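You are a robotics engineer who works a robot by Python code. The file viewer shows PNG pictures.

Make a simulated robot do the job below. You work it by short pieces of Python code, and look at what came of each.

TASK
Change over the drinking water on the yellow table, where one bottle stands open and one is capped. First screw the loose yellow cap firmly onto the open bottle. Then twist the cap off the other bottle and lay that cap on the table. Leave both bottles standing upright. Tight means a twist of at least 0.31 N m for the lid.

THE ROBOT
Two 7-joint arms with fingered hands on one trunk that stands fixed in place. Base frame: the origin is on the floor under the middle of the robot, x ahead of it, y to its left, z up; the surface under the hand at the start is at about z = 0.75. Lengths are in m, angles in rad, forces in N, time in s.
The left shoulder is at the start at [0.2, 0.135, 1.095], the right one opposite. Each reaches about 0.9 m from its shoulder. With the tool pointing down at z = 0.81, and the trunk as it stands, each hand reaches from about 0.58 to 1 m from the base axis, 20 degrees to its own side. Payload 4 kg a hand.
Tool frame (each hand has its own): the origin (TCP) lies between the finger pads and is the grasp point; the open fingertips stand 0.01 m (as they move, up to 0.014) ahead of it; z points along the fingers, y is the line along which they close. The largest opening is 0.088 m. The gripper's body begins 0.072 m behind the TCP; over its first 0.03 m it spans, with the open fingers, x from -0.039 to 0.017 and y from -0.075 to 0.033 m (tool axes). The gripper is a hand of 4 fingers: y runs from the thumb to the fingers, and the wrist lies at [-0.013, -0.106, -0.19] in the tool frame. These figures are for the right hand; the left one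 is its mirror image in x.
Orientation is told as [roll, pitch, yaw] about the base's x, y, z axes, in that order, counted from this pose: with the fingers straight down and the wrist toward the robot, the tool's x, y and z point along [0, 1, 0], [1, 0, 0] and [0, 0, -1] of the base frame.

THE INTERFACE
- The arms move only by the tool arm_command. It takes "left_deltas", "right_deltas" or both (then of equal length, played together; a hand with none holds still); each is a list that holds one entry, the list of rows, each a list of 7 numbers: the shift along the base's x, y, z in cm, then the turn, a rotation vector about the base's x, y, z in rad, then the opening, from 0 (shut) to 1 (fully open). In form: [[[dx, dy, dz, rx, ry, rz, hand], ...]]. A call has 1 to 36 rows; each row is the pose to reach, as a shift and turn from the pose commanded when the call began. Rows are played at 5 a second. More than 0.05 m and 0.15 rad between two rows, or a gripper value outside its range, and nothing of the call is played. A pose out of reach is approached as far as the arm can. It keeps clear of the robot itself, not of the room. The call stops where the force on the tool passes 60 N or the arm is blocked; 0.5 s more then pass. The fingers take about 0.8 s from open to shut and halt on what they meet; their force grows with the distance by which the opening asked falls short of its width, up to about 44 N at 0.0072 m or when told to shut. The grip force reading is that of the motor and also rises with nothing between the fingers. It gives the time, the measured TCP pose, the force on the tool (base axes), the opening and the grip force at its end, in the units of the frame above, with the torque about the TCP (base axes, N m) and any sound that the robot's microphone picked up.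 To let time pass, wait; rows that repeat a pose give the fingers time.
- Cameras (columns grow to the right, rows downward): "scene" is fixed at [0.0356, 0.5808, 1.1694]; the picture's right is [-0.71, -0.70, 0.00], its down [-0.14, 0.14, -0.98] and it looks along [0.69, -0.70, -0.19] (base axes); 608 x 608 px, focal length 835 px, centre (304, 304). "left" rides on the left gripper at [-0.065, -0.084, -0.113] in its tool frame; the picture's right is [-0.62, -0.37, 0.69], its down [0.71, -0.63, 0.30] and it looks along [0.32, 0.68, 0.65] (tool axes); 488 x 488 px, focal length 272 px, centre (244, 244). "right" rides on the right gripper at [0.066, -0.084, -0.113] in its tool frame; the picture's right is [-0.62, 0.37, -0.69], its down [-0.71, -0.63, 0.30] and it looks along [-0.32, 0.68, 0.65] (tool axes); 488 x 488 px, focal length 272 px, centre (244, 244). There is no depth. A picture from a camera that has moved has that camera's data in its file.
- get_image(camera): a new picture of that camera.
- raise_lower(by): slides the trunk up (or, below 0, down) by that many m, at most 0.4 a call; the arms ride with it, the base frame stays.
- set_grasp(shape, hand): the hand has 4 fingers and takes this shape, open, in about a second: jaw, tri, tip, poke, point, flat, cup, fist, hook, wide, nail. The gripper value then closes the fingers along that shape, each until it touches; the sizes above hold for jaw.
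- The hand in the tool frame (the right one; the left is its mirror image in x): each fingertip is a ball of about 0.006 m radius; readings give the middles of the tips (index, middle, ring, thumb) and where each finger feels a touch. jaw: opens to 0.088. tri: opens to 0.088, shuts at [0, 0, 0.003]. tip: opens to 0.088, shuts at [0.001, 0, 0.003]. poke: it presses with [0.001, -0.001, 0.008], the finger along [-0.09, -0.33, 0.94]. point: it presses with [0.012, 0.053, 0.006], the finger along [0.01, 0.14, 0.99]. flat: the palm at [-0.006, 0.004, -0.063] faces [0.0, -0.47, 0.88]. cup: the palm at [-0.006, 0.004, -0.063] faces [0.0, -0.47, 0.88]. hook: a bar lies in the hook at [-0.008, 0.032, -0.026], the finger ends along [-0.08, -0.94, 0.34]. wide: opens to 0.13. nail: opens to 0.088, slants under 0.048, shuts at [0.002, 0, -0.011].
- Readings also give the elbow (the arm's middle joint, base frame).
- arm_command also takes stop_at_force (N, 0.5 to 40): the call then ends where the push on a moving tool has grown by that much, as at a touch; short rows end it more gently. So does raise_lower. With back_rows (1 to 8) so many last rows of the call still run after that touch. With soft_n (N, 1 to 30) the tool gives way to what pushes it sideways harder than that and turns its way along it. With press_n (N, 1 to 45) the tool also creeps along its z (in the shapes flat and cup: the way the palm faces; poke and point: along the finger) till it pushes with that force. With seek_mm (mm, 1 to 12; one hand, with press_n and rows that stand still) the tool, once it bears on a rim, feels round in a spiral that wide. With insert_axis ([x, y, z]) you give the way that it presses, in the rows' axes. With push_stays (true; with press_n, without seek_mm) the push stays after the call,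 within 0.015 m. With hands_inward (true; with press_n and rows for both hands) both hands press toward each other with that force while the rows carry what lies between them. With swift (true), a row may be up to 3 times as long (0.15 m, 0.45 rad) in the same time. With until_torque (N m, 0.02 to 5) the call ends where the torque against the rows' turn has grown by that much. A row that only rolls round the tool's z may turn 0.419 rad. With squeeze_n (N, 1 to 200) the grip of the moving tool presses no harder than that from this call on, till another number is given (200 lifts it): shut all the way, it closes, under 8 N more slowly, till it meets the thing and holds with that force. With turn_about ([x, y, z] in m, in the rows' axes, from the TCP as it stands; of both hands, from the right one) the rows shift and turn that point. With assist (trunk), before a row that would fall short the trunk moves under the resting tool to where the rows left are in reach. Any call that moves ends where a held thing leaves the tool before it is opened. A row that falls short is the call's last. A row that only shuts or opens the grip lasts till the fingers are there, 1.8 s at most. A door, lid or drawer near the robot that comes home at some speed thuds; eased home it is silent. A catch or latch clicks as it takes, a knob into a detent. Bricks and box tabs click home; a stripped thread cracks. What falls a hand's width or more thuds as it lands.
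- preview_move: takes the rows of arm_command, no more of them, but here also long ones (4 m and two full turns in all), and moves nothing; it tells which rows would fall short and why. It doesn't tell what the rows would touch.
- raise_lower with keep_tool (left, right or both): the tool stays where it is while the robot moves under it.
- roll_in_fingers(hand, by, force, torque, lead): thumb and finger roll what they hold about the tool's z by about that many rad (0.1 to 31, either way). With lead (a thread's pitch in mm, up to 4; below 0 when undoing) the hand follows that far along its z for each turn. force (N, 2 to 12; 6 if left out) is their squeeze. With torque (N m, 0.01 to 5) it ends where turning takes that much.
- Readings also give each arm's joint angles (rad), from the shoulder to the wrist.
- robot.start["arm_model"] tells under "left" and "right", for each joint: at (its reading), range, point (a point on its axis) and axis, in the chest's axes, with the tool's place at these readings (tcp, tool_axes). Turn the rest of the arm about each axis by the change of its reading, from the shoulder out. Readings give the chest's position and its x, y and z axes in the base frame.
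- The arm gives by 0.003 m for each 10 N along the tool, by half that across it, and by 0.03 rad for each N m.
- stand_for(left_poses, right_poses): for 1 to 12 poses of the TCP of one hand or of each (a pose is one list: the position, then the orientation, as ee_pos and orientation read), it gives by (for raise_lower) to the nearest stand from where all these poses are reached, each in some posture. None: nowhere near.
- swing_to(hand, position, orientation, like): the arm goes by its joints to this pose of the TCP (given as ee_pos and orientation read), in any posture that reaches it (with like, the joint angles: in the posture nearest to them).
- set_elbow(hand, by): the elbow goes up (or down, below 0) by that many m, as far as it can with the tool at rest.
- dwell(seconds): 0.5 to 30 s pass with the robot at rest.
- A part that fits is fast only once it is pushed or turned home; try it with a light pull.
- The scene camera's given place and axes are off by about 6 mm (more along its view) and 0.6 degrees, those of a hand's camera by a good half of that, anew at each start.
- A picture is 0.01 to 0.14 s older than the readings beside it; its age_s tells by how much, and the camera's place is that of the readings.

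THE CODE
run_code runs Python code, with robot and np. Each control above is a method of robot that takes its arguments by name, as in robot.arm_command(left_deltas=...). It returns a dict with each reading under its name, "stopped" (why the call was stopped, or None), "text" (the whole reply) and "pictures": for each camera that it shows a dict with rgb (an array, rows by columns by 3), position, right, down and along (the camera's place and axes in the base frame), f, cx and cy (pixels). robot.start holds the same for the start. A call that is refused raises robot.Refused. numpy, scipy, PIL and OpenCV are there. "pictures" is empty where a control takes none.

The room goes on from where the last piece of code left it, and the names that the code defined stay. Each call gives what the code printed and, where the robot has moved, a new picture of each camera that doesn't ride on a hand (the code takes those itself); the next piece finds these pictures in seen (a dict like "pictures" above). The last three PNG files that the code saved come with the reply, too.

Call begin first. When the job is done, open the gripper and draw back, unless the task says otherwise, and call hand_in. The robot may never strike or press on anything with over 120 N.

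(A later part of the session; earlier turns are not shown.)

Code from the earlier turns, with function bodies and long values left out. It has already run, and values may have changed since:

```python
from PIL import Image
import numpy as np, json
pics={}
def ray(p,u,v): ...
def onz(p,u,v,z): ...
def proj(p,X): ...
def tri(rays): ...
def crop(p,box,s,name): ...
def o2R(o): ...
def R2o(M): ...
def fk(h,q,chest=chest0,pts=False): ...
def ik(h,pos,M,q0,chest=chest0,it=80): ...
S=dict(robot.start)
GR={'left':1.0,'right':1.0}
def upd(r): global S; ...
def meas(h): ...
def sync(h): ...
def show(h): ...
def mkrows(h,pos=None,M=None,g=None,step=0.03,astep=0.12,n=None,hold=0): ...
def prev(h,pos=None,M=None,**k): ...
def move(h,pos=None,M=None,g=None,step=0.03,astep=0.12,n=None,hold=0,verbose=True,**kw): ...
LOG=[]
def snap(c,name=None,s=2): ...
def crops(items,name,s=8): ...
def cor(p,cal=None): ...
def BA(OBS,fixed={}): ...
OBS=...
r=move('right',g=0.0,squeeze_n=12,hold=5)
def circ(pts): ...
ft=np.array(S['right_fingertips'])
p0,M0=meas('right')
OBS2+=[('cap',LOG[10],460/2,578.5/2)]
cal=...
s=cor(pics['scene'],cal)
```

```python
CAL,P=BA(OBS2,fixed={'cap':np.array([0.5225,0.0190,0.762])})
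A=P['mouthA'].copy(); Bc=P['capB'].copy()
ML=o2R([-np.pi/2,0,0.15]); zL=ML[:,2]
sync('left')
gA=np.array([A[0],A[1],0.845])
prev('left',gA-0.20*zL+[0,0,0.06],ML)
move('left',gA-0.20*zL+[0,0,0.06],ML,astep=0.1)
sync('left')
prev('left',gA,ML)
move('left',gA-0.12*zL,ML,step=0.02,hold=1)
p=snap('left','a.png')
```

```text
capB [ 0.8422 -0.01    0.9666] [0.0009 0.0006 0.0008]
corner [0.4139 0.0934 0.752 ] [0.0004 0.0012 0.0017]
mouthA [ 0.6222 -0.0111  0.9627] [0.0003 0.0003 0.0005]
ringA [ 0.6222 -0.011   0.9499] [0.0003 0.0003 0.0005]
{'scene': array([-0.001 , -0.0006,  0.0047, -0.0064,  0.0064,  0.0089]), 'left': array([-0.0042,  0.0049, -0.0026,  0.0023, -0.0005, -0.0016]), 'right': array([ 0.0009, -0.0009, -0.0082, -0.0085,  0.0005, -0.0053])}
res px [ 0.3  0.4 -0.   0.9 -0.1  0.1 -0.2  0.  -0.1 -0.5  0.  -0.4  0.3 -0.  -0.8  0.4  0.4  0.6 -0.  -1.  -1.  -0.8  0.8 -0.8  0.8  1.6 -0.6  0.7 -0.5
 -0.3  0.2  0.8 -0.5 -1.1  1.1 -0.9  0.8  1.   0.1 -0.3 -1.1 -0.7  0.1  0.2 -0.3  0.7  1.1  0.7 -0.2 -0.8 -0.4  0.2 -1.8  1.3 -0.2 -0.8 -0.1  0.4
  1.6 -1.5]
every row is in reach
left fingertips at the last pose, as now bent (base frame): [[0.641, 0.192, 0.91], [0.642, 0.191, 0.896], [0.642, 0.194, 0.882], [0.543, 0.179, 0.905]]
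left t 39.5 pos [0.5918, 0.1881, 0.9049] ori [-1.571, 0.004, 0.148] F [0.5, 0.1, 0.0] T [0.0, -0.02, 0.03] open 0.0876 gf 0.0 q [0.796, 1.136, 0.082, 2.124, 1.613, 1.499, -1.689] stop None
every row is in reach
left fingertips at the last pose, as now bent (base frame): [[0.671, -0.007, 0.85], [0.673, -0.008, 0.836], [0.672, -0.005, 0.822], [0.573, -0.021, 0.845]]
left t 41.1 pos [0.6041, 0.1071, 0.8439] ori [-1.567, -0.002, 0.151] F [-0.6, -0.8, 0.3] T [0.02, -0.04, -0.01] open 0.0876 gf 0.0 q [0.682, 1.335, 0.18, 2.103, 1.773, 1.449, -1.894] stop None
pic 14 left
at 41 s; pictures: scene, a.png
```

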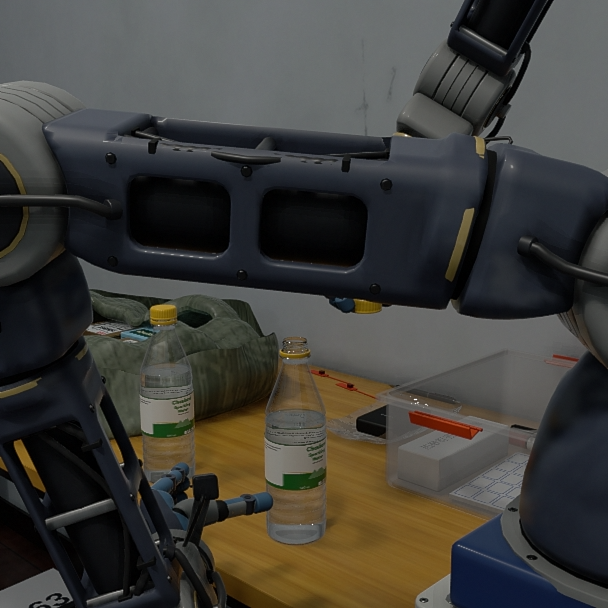

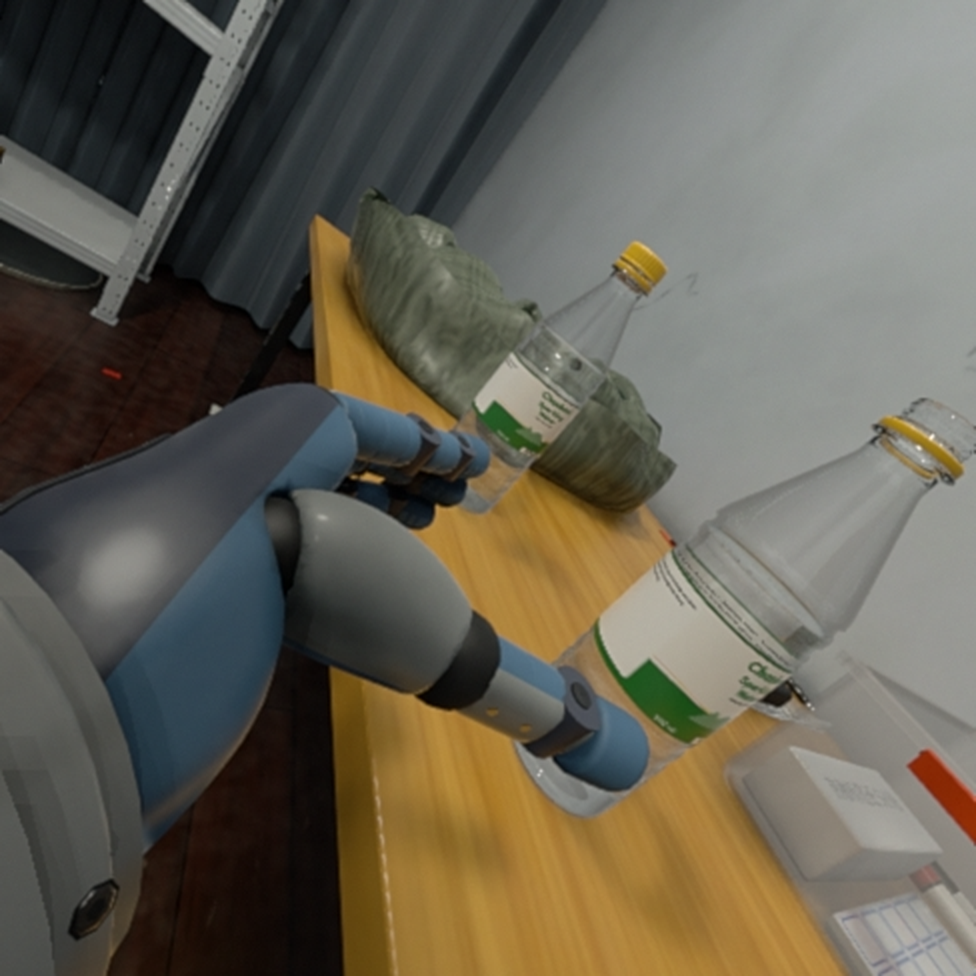

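```python
from PIL import ImageDraw
def overlay(p,circles,name,s=2,box=None):
    q=cor(p); im=Image.fromarray(p['rgb'])
    ox=oy=0
    if box: im=im.crop(box); ox,oy=box[:2]
    im=im.resize((im.width*s,im.height*s),Image.BICUBIC); d=ImageDraw.Draw(im)
    for c,rr in circles:
        for a in np.linspace(0,2*np.pi,40,endpoint=False):
            u,v=(proj(q,np.array(c)+rr*np.array([np.cos(a),np.sin(a),0]))-[ox,oy])*s
            d.ellipse((u-1,v-1,u+1,v+1),fill=(255,0,0))
    im.save(name)
cs=[(P['ringA'],0.0155),(A,0.0125),([A[0],A[1],0.845],0.0323),([A[0],A[1],0.752],0.03),(Bc,0.015),([Bc[0],Bc[1],0.845],0.0323)]
overlay(LOG[-1],cs,'b.png')
sync('left')
move('left',gA-0.055*zL,ML,step=0.01,stop_at_force=3)
p=snap('left'); overlay(p,cs,'a.png')
```

```text
left t 44.1 pos [0.6142, 0.0434, 0.8445] ori [-1.567, -0.002, 0.151] F [0.3, 0.5, 0.8] T [0.0, -0.02, 0.02] open 0.0876 gf 0.1 q [0.59, 1.363, 0.279, 2.149, 1.92, 1.419, -2.002] stop None
pic 15 left
at 44 s; pictures: scene, b.png, a.png
```

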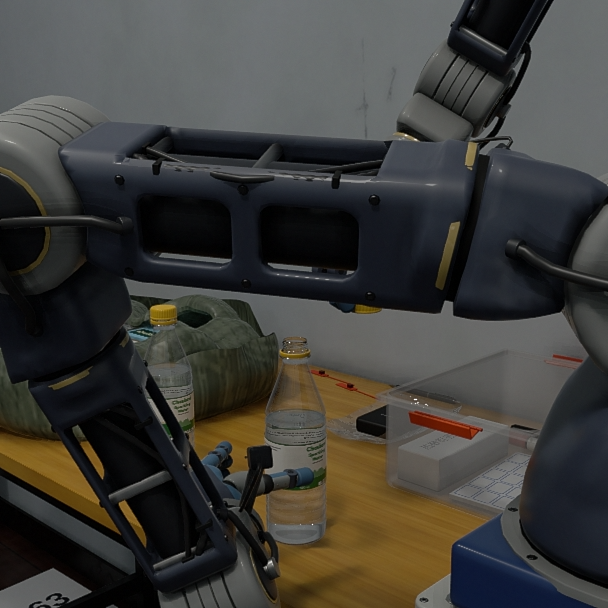

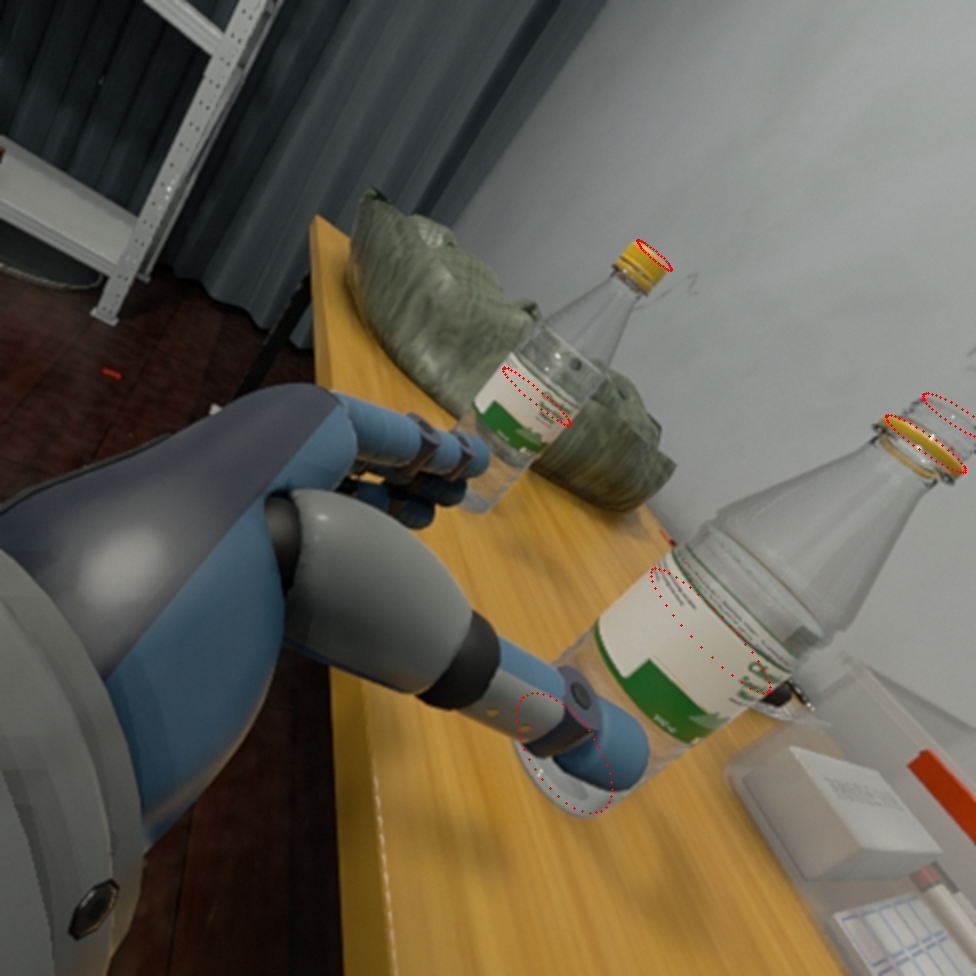

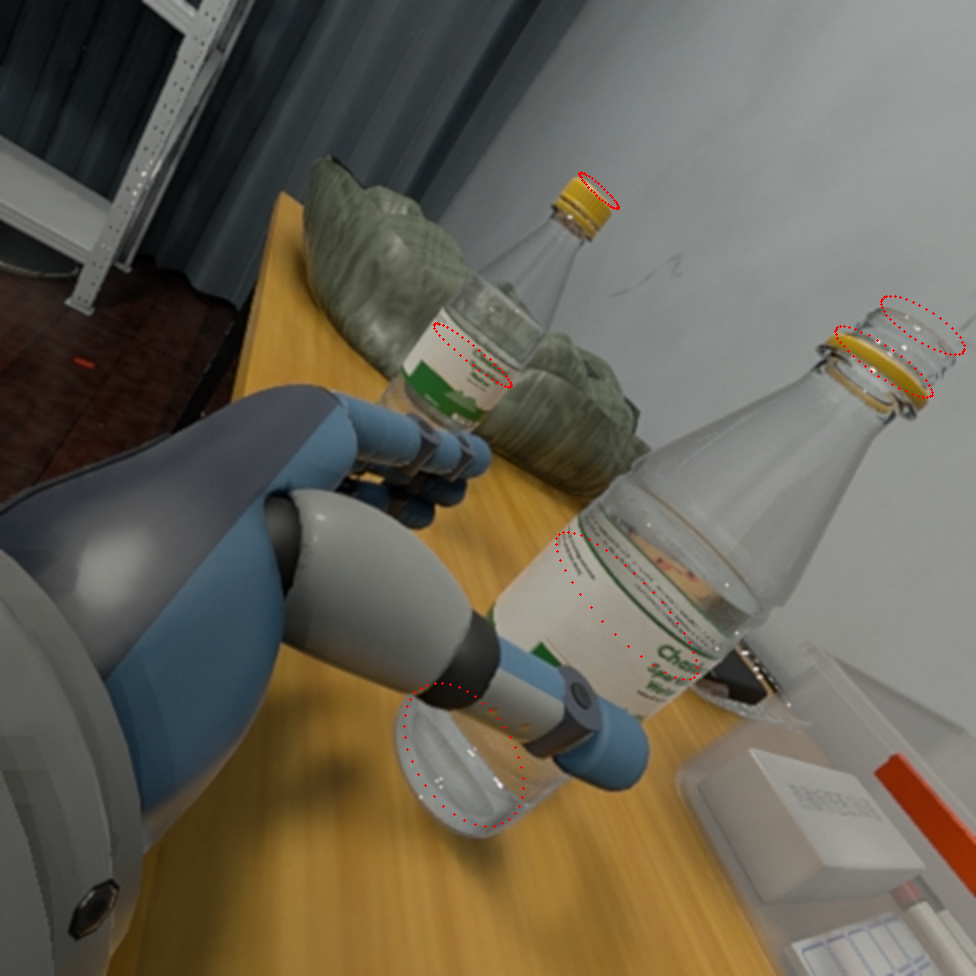

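```python
move('left',gA+0.003*zL,ML,step=0.008,stop_at_force=2.5)
p=snap('left'); overlay(p,cs,'a.png')
if not S['stopped']:
    move('left',g=0.83,hold=2)
    r=move('left',g=0.0,squeeze_n=4,hold=6)
    print([l for l in r['text'].split('\n') if 'left' in l])
    p=snap('left'); overlay(p,cs,'b.png')
```

```text
left t 46.9 pos [0.6232, -0.0149, 0.8459] ori [-1.566, -0.002, 0.151] F [0.0, 0.0, -0.2] T [0.0, -0.02, 0.02] open 0.0876 gf 0.0 q [0.492, 1.398, 0.37, 2.152, 2.058, 1.401, -2.082] stop None
pic 16 left
left t 48.4 pos [0.6232, -0.0146, 0.8458] ori [-1.566, -0.002, 0.151] F [0.2, -0.2, 0.4] T [-0.02, -0.01, -0.02] open 0.0736 gf 0.1 q [0.494, 1.398, 0.368, 2.152, 2.058, 1.401, -2.082] stop None
left t 50.6 pos [0.6231, -0.0149, 0.8458] ori [-1.566, -0.002, 0.151] F [-1.2, -0.1, 0.1] T [-0.02, 0.0, -0.02] open 0.0561 gf 4.2 q [0.492, 1.398, 0.37, 2.152, 2.058, 1.401, -2.082] stop None
['left_ee_pos: [0.6231, -0.0149, 0.8458]', 'left_orientation: [-1.566, -0.002, 0.151]', 'left_contact_force: [-1.2, -0.1, 0.1]', 'left_mean force: [-0.27, -0.44, 0.08]', 'left_torque: [-0.02, 0.0, -0.02]', 'left_opening: 0.0561', 'left_grasp_force: 4.2', 'left_shape: jaw', 'left_fingertips: [[-0.0051, 0.0326, 0.0024], [0.0096, 0.0333, 0.0024], [0.0224, 0.0338, 0.0004], [0.0002, -0.0363, 0.0023]]', 'left_touch: [[-0.0049, 0.029, 0.0002], [0.0081, 0.0281, 0.001], [0.0229, 0.0289, -0.001], [-0.0005, -0.0328, -0.0014]]', 'left_joint angles: [0.492, 1.398, 0.37, 2.152, 2.058, 1.401, -2.082]', 'left_elbow: [0.5241, 0.2927, 1.127]', "left joints allow a turn about the tool's z of: [1.396, -1.222]", 'trunk travel left (down, up): [-0.55, 0.22]']
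pic 17 left
at 51 s; pictures: scene, a.png, b.png
```

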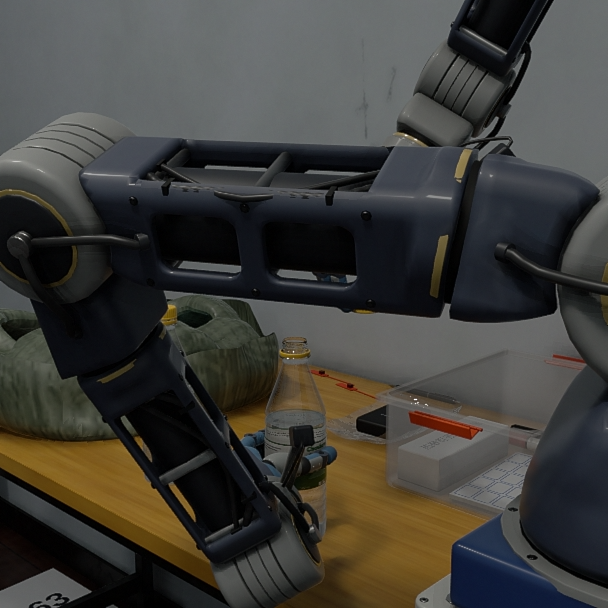

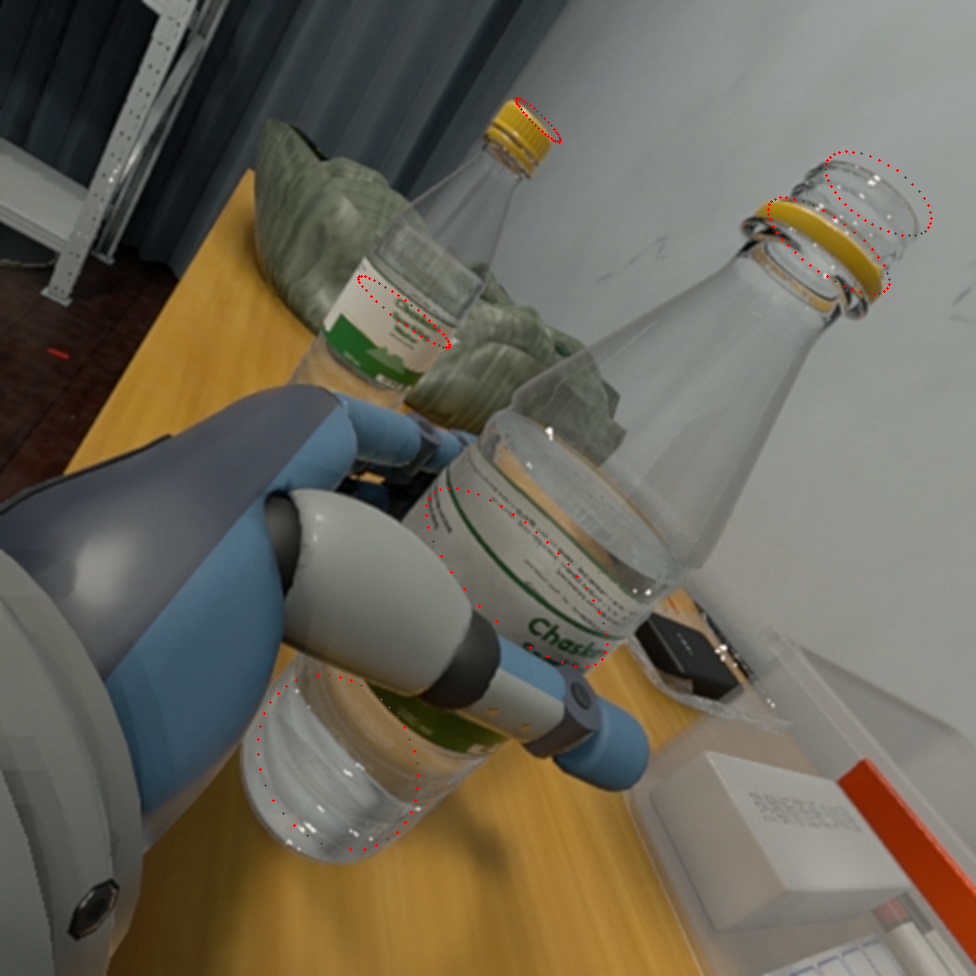

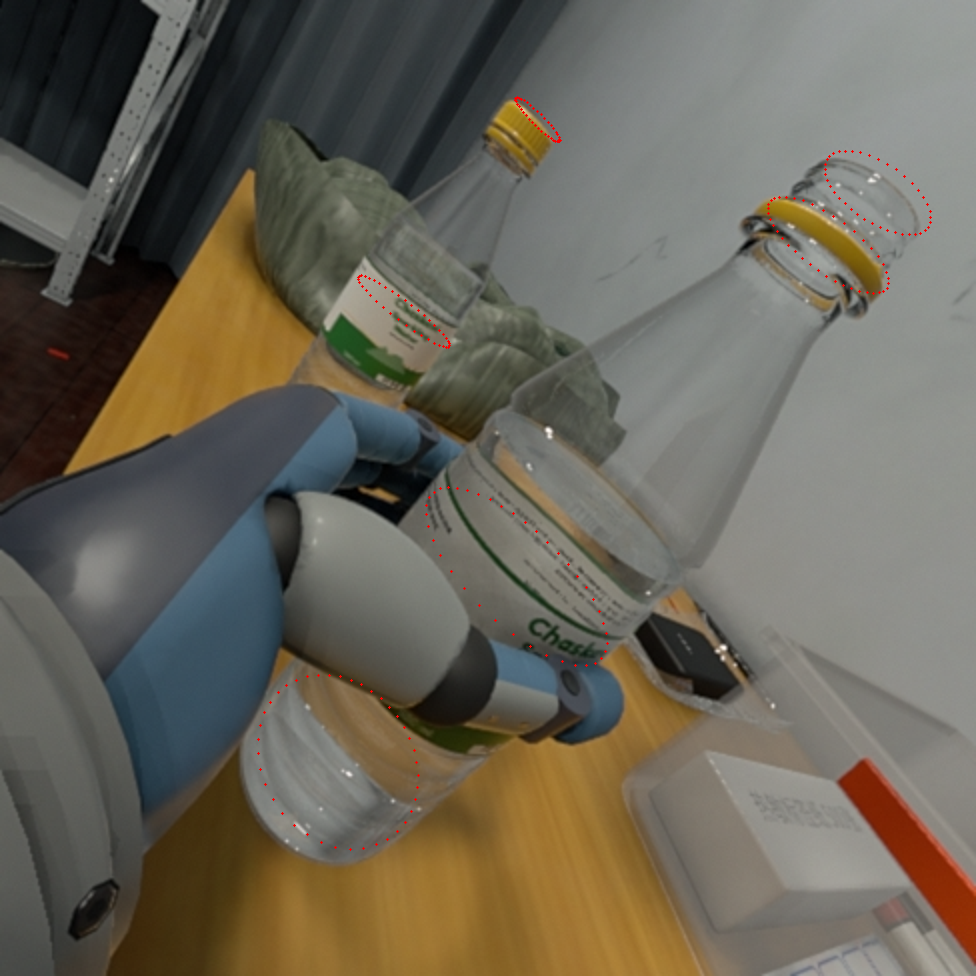

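```python
def lines(r,h): print([l for l in r['text'].split('\n') if (h in l or not l.startswith(('left','right','chest','trunk','clock')))])
r=move('left',g=0.0,squeeze_n=22,hold=6); lines(r,'left')
p=snap('left'); overlay(p,cs,'b.png')
sync('right')
prev('right',[A[0],A[1],1.015],[0,0,1.9])
move('right',[A[0],A[1],1.015],[0,0,1.1],step=0.02,hold=1)
p=snap('right','a.png')
print(S['right_fingertips'],S['right_elbow'])
```

```text
left t 52.4 pos [0.6231, -0.0147, 0.8457] ori [-1.57, -0.001, 0.148] F [0.1, -1.0, 1.9] T [0.01, -0.11, 0.03] open 0.0517 gf 22.2 q [0.494, 1.4, 0.368, 2.149, 2.053, 1.403, -2.077] stop None
['left_ee_pos: [0.6231, -0.0147, 0.8457]', 'left_orientation: [-1.57, -0.001, 0.148]', 'left_contact_force: [0.1, -1.0, 1.9]', 'left_mean force: [0.35, -1.13, 0.95]', 'left_torque: [0.01, -0.11, 0.03]', 'left_opening: 0.0517', 'left_grasp_force: 22.2', 'left_shape: jaw', 'left_fingertips: [[-0.0061, 0.0313, 0.0026], [0.009, 0.0317, 0.0021], [0.0226, 0.0324, -0.0003], [-0.0015, -0.0358, 0.0028]]', 'left_touch: [[-0.0052, 0.0278, -0.0008], [0.0089, 0.028, 0.0019], [0.0231, 0.0304, -0.0008], [-0.0012, -0.0321, -0.0008]]', 'left_joint angles: [0.494, 1.4, 0.368, 2.149, 2.053, 1.403, -2.077]', 'left_elbow: [0.5245, 0.2919, 1.1229]', "left joints allow a turn about the tool's z of: [1.396, -1.222]", 'trunk travel left (down, up): [-0.55, 0.22]']
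pic 18 left
every row is in reach
right fingertips at the last pose, as now bent (base frame): [[0.609, 0.002, 1.01], [0.624, 0.006, 1.011], [0.642, -0.008, 1.069], [0.629, -0.03, 1.012]]
right t 53.9 pos [0.6208, -0.0104, 1.0143] ori [0.002, -0.005, 1.098] F [0.3, 0.5, -0.4] T [0.0, 0.0, 0.0] open 0.0222 gf 11.4 q [-0.904, 0.541, -1.058, 2.119, 1.412, 1.056, -2.108] stop None
pic 19 right
[[0.0073, 0.0155, 0.0039], [-0.0076, 0.0153, 0.0029], [-0.0213, -0.0034, -0.0546], [-0.0013, -0.021, 0.0017]] [0.3503, 0.005, 1.3982]
at 54 s; pictures: scene, b.png, a.png
```

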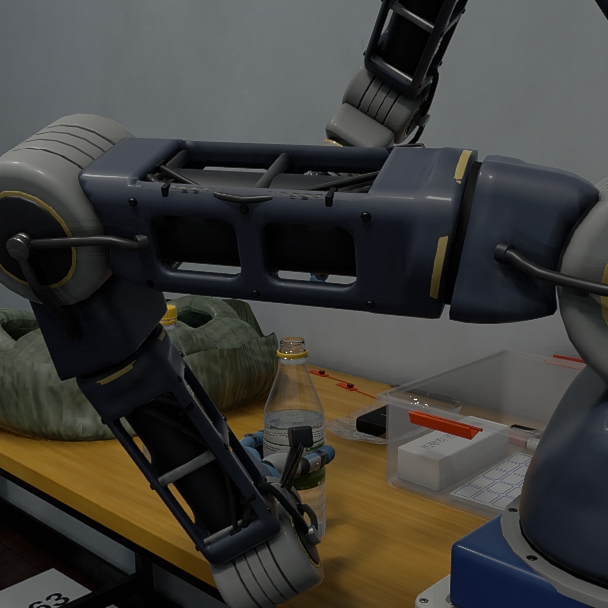

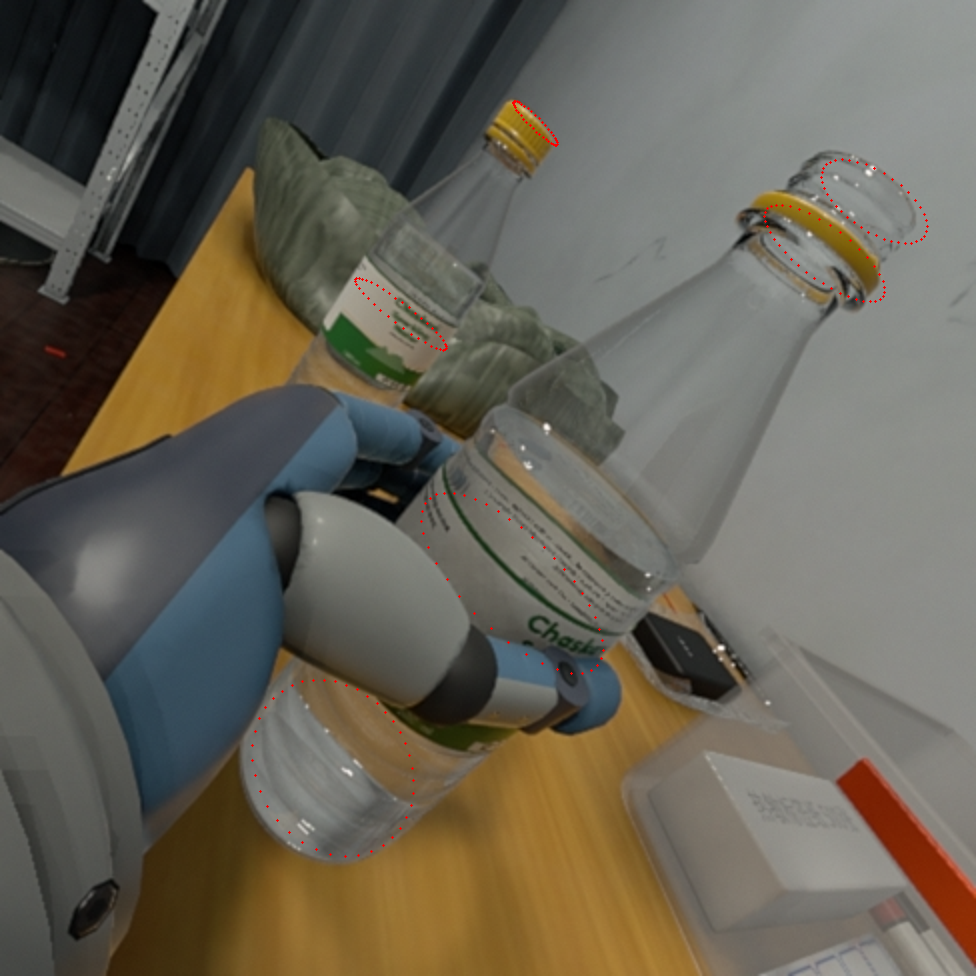

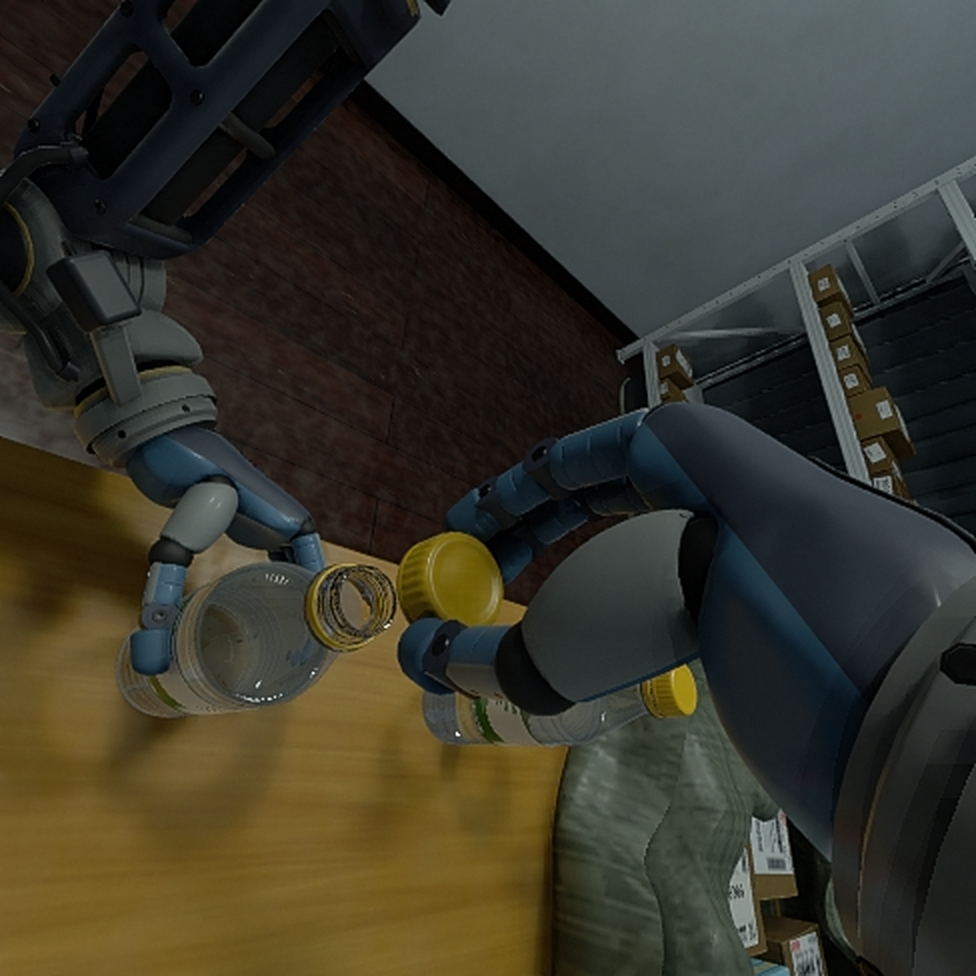

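```python
import cv2
def shift(pa,pb,uv,w=14,s=8,m=6):
    u,v=map(int,uv)
    a=cv2.resize(pa['rgb'][v-w:v+w,u-w:u+w].astype(np.float32),None,fx=s,fy=s,interpolation=cv2.INTER_CUBIC)
    b=cv2.resize(pb['rgb'][v-w-m:v+w+m,u-w-m:u+w+m].astype(np.float32),None,fx=s,fy=s,interpolation=cv2.INTER_CUBIC)
    ya=a[...,0]+a[...,1]-2*a[...,2]; yb=b[...,0]+b[...,1]-2*b[...,2]
    r=cv2.matchTemplate(yb,ya,cv2.TM_CCOEFF_NORMED); _,mx,_,loc=cv2.minMaxLoc(r)
    return np.array(loc)/s-m,mx
ps=snap('scene')
print('scene ring shift',shift(pics['scene'],ps,(295,348),w=16))
print('left ring shift',shift(LOG[17],LOG[18],(410,123),w=36,m=8),'capB shift',shift(LOG[17],LOG[18],(260,67),w=20))
crops([(LOG[19],(173,303),35),(pics['scene'],(295,350),35),(ps,(295,350),35)],'a.png',s=7)
```

```text
pic 20 scene
scene ring shift (array([-2.625,  0.125]), 0.9853314161300659)
left ring shift (array([-1.625, -3.5  ]), 0.9977241158485413) capB shift (array([0.375, 0.   ]), 0.9972590804100037)
crop origin 138 268 scale 7
crop origin 260 315 scale 7
crop origin 260 315 scale 7
at 54 s; pictures: a.png
```

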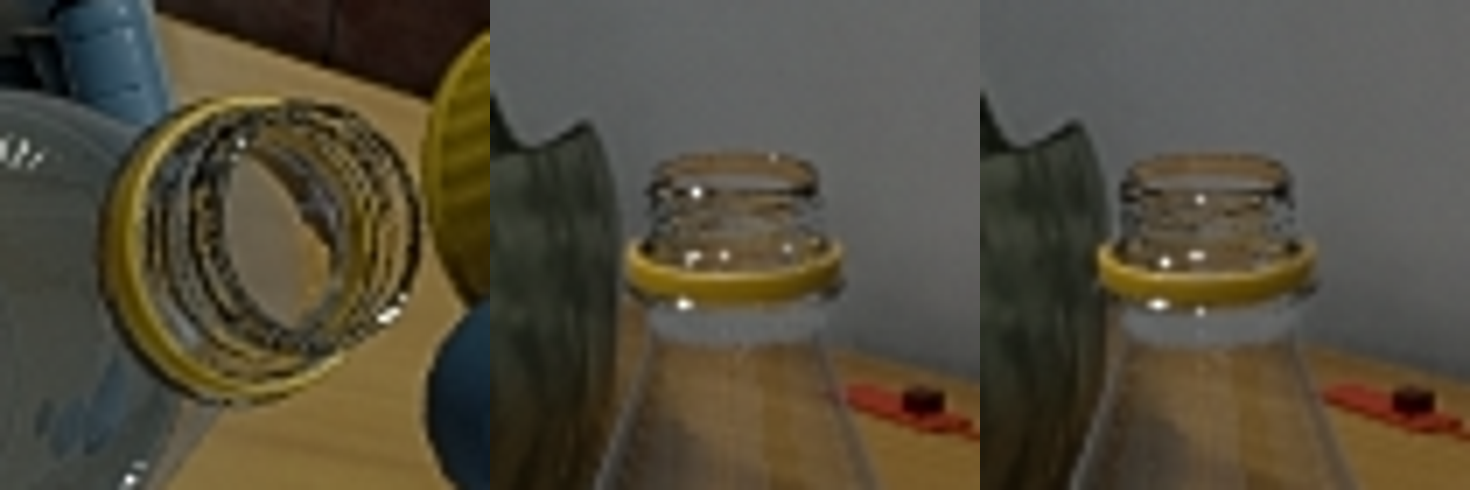

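```python
def rel(h,d=(0,0,0),rv=(0,0,0),n=1,hold=0,g=None,verbose=True,**kw):
    g=GR[h] if g is None else g
    rows=[list(map(float,np.r_[np.array(d)*100*k/n,np.array(rv)*k/n,g])) for k in range(1,n+1)]
    rows+=[rows[-1]]*hold
    r=upd(robot.arm_command(**{h+'_deltas':[rows]},**kw)); GR[h]=g; sync(h)
    if verbose: show(h)
    return r
r=rel('left',(-0.0009,-0.0008,0),(0.008,-0.009,0),n=3,hold=3); lines(r,'left')
ps=snap('scene')
print('scene ring shift',shift(pics['scene'],ps,(295,348),w=16))
```

```text
left t 55.4 pos [0.6208, -0.0134, 0.8459] ori [-1.565, -0.007, 0.148] F [2.5, -0.4, 0.5] T [0.07, -0.05, -0.03] open 0.0514 gf 21.5 q [0.492, 1.4, 0.368, 2.155, 2.054, 1.407, -2.091] stop None
['left_ee_pos: [0.6208, -0.0134, 0.8459]', 'left_orientation: [-1.565, -0.007, 0.148]', 'left_contact_force: [2.5, -0.4, 0.5]', 'left_mean force: [1.03, -0.23, 0.09]', 'left_torque: [0.07, -0.05, -0.03]', 'left_opening: 0.0514', 'left_grasp_force: 21.5', 'left_shape: jaw', 'left_fingertips: [[-0.0055, 0.0316, 0.0029], [0.009, 0.0317, 0.0021], [0.0226, 0.0324, -0.0003], [0.0003, -0.0346, 0.0029]]', 'left_touch: [[-0.0064, 0.0296, -0.0004], [0.0099, 0.028, 0.0018], [0.0224, 0.0288, -0.001], [-0.0002, -0.0318, -0.0007]]', 'left_joint angles: [0.492, 1.4, 0.368, 2.155, 2.054, 1.407, -2.091]', 'left_elbow: [0.5247, 0.2931, 1.1221]', "left joints allow a turn about the tool's z of: [1.396, -1.222]", 'trunk travel left (down, up): [-0.55, 0.22]']
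pic 21 scene
scene ring shift (array([0.125, 0.25 ]), 0.9890933632850647)
at 55 s; pictures: scene
```

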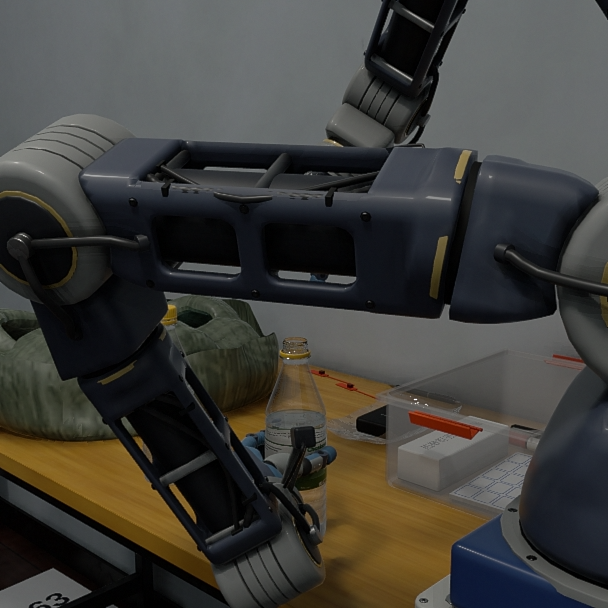

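```python
sync('right')
def yawrows(h,dyaw,dz=0,step=0.1,g=None,hold=0):
    n=int(np.ceil(abs(dyaw)/step)); g=GR[h] if g is None else g
    rows=[[0,0,dz*100*k/n,0,0,dyaw*k/n,g] for k in range(1,n+1)]
    return rows+[rows[-1]]*hold
print(robot.preview_move(right_deltas=[yawrows('right',1.5)])['text'])
print(robot.preview_move(right_deltas=[yawrows('right',-2.2)])['text'])
move('right',[A[0],A[1],1.0],[0,0,2.0],step=0.01,astep=0.08,hold=2)
print(S['right_fingertips'],S['right_elbow'])
print(robot.preview_move(right_deltas=[yawrows('right',-2.8,dz=-0.035)])['text'])
p=snap('right','a.png'); p=snap('left','b.png')
```

```text
every row is in reach
right fingertips at the last pose, as now bent (base frame): [[0.604, -0.009, 1.01], [0.612, 0.004, 1.011], [0.635, 0.005, 1.069], [0.64, -0.021, 1.012]]
every row is in reach
right fingertips at the last pose, as now bent (base frame): [[0.635, -0.022, 1.01], [0.621, -0.028, 1.011], [0.601, -0.017, 1.069], [0.611, 0.007, 1.012]]
right t 58.3 pos [0.6221, -0.0126, 1.0014] ori [0.001, 0.005, 1.998] F [0.1, 0.2, 0.1] T [0.02, 0.01, 0.02] open 0.0205 gf 11.4 q [-0.681, 0.719, -0.876, 1.78, 1.047, 1.499, -2.602] stop None
[[0.006, 0.0169, 0.0041], [-0.0064, 0.0167, 0.0036], [-0.0213, -0.0034, -0.0546], [-0.0007, -0.0202, 0.0029]] [0.4171, 0.004, 1.3499]
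every row is in reach
right fingertips at the last pose, as now bent (base frame): [[0.64, -0.019, 0.961], [0.629, -0.028, 0.962], [0.605, -0.023, 1.02], [0.609, 0.003, 0.962]]
pic 22 right
pic 23 left
at 58 s; pictures: scene, a.png, b.png
```

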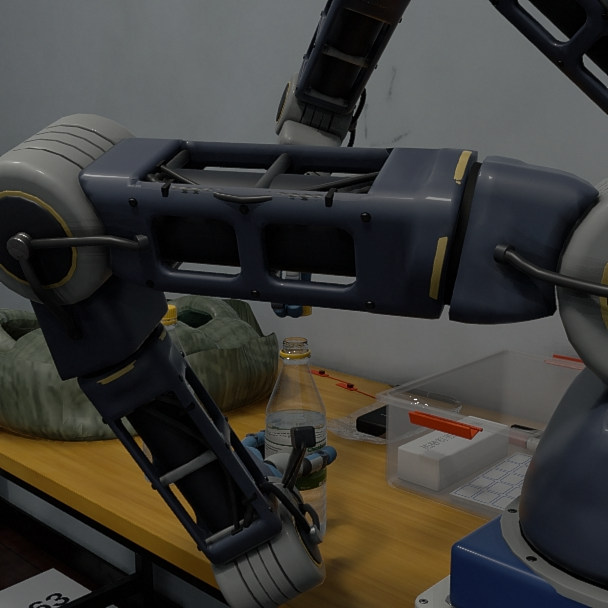

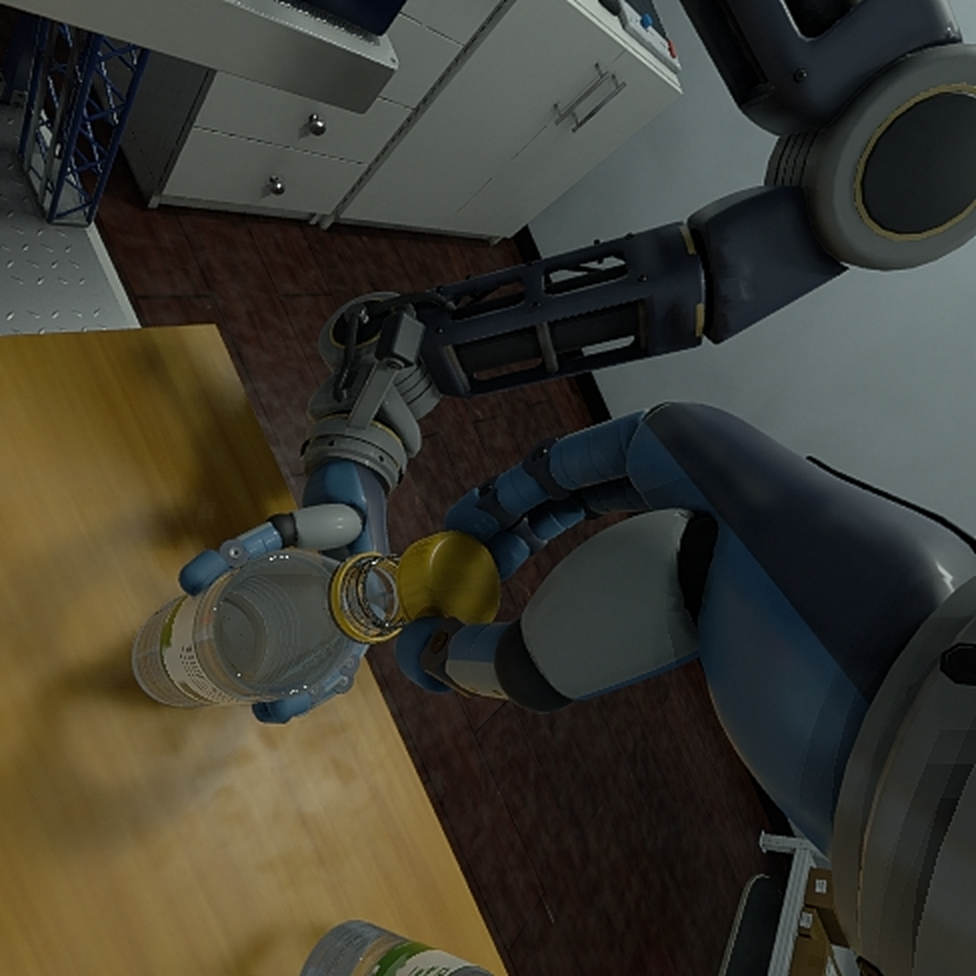

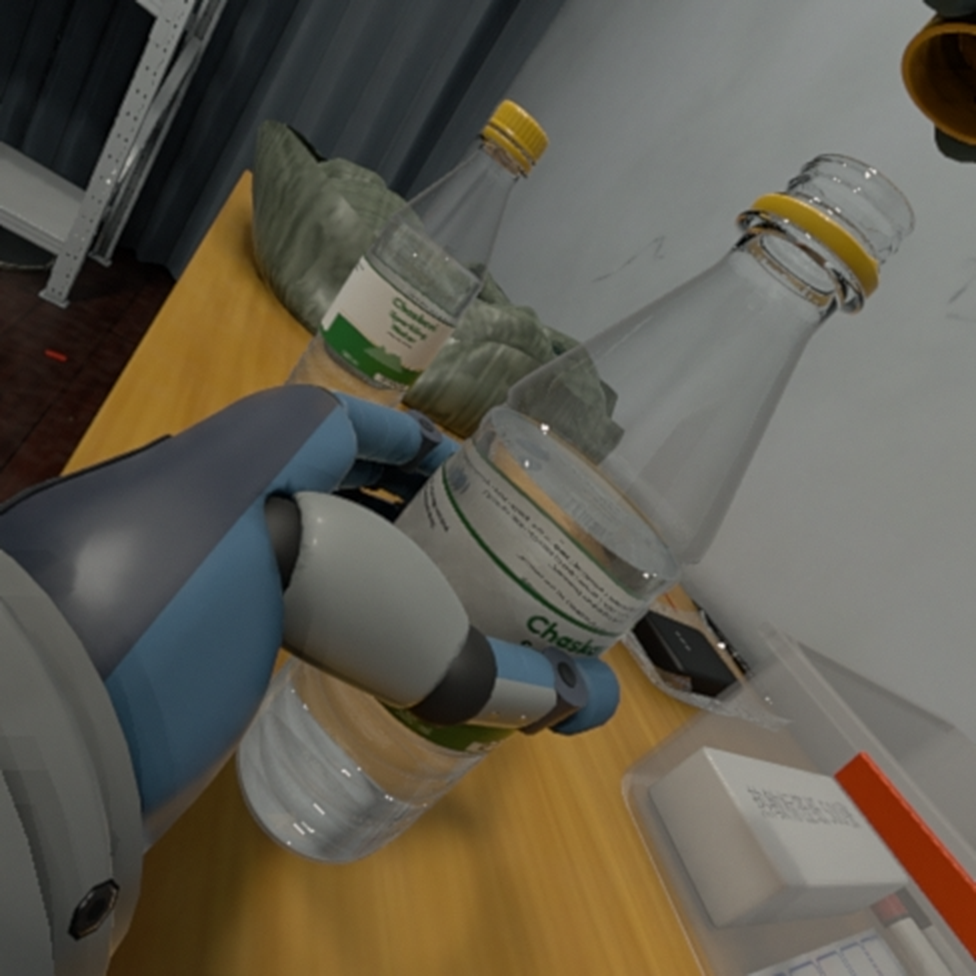

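```python
p=LOG[22]; pt,Mt=p['tcp']
X=onz(cor(p),460/2,580/2,pt[2]+0.0012); print('cap in tool',Mt.T@(X-pt))
print(circ(np.array(S['right_fingertips'])[[0,1,3]]))
off=np.array([0.0,-0.0012,0])
sync('right'); MR=o2R([0,0,2.0])
tgt=np.array([A[0],A[1],0.977])-MR@off
move('right',tgt,MR,step=0.004,stop_at_force=2.5,hold=2)
pr=snap('right'); pl=snap('left'); ps=snap('scene')
crops([(pl,(425,90),62),],'a.png',s=7)
crops([(ps,(295,335),35),(pr,(212,295),50)],'b.png',s=8)
```

```text
cap in tool [-0.0005  0.0003 -0.0012]
(array([ 0.0001, -0.0012]), np.float64(0.019028706761655634))
right t 60.3 pos [0.623, -0.0095, 0.9761] ori [-0.004, 0.0, 2.003] F [1.0, -0.7, 0.4] T [-0.02, -0.01, 0.02] open 0.0212 gf 12.1 q [-0.66, 0.757, -0.838, 1.796, 1.075, 1.463, -2.648] stop None
pic 24 right
pic 25 left
pic 26 scene
crop origin 363 28 scale 7
crop origin 260 300 scale 8
crop origin 162 245 scale 8
at 60 s; pictures: scene, a.png, b.png
```

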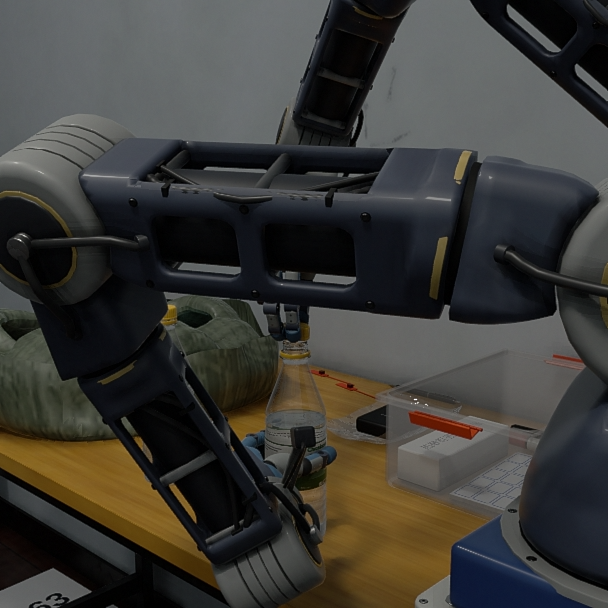

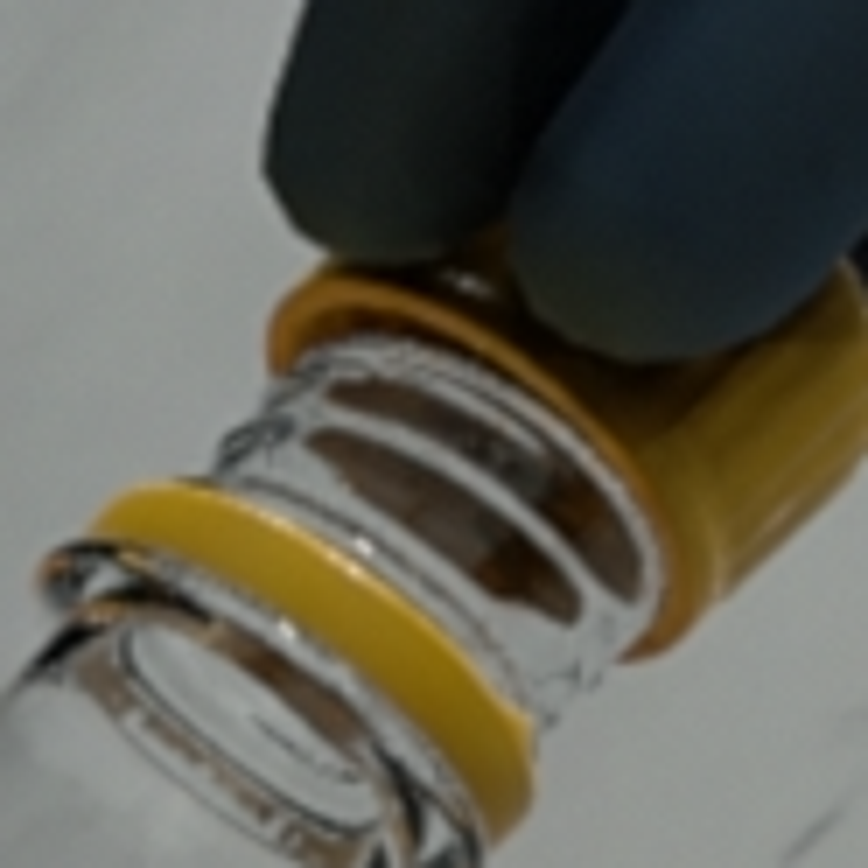

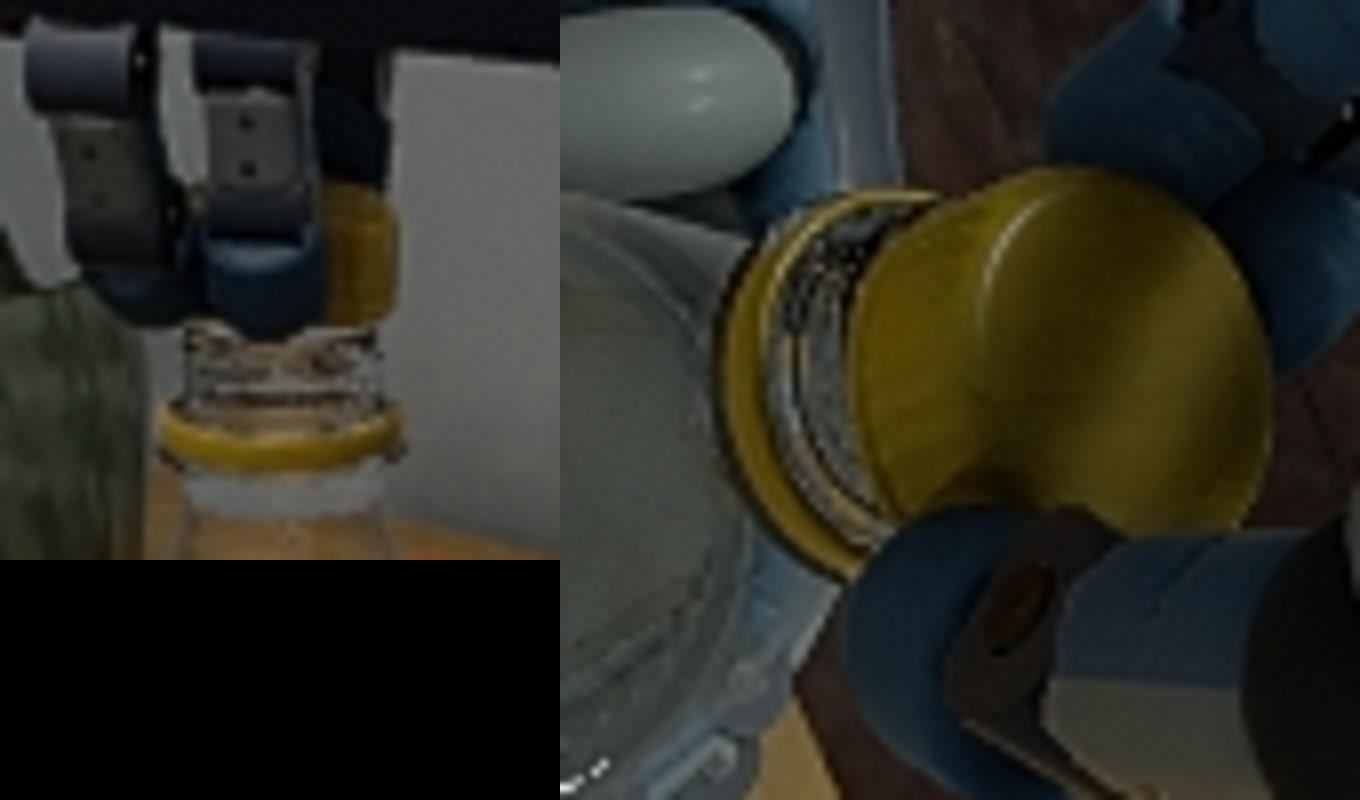

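```python
pt,Mt=pr['tcp']
cc=pt+Mt@np.array([0,-0.0005,0])
cs2=[([A[0],A[1],0.9505],0.0153),([A[0],A[1],0.947],0.0153),(cc+[0,0,0.0005],0.0145),(cc-[0,0,0.0108],0.015)]
overlay(pr,cs2,'a.png',s=9,box=(165,250,265,340))
overlay(pl,cs2,'b.png',s=7,box=(360,30,488,165))
print(cc,A)
```

```text
[ 0.6232 -0.01    0.9761] [ 0.6222 -0.0111  0.9627]
at 60 s; pictures: a.png, b.png
```

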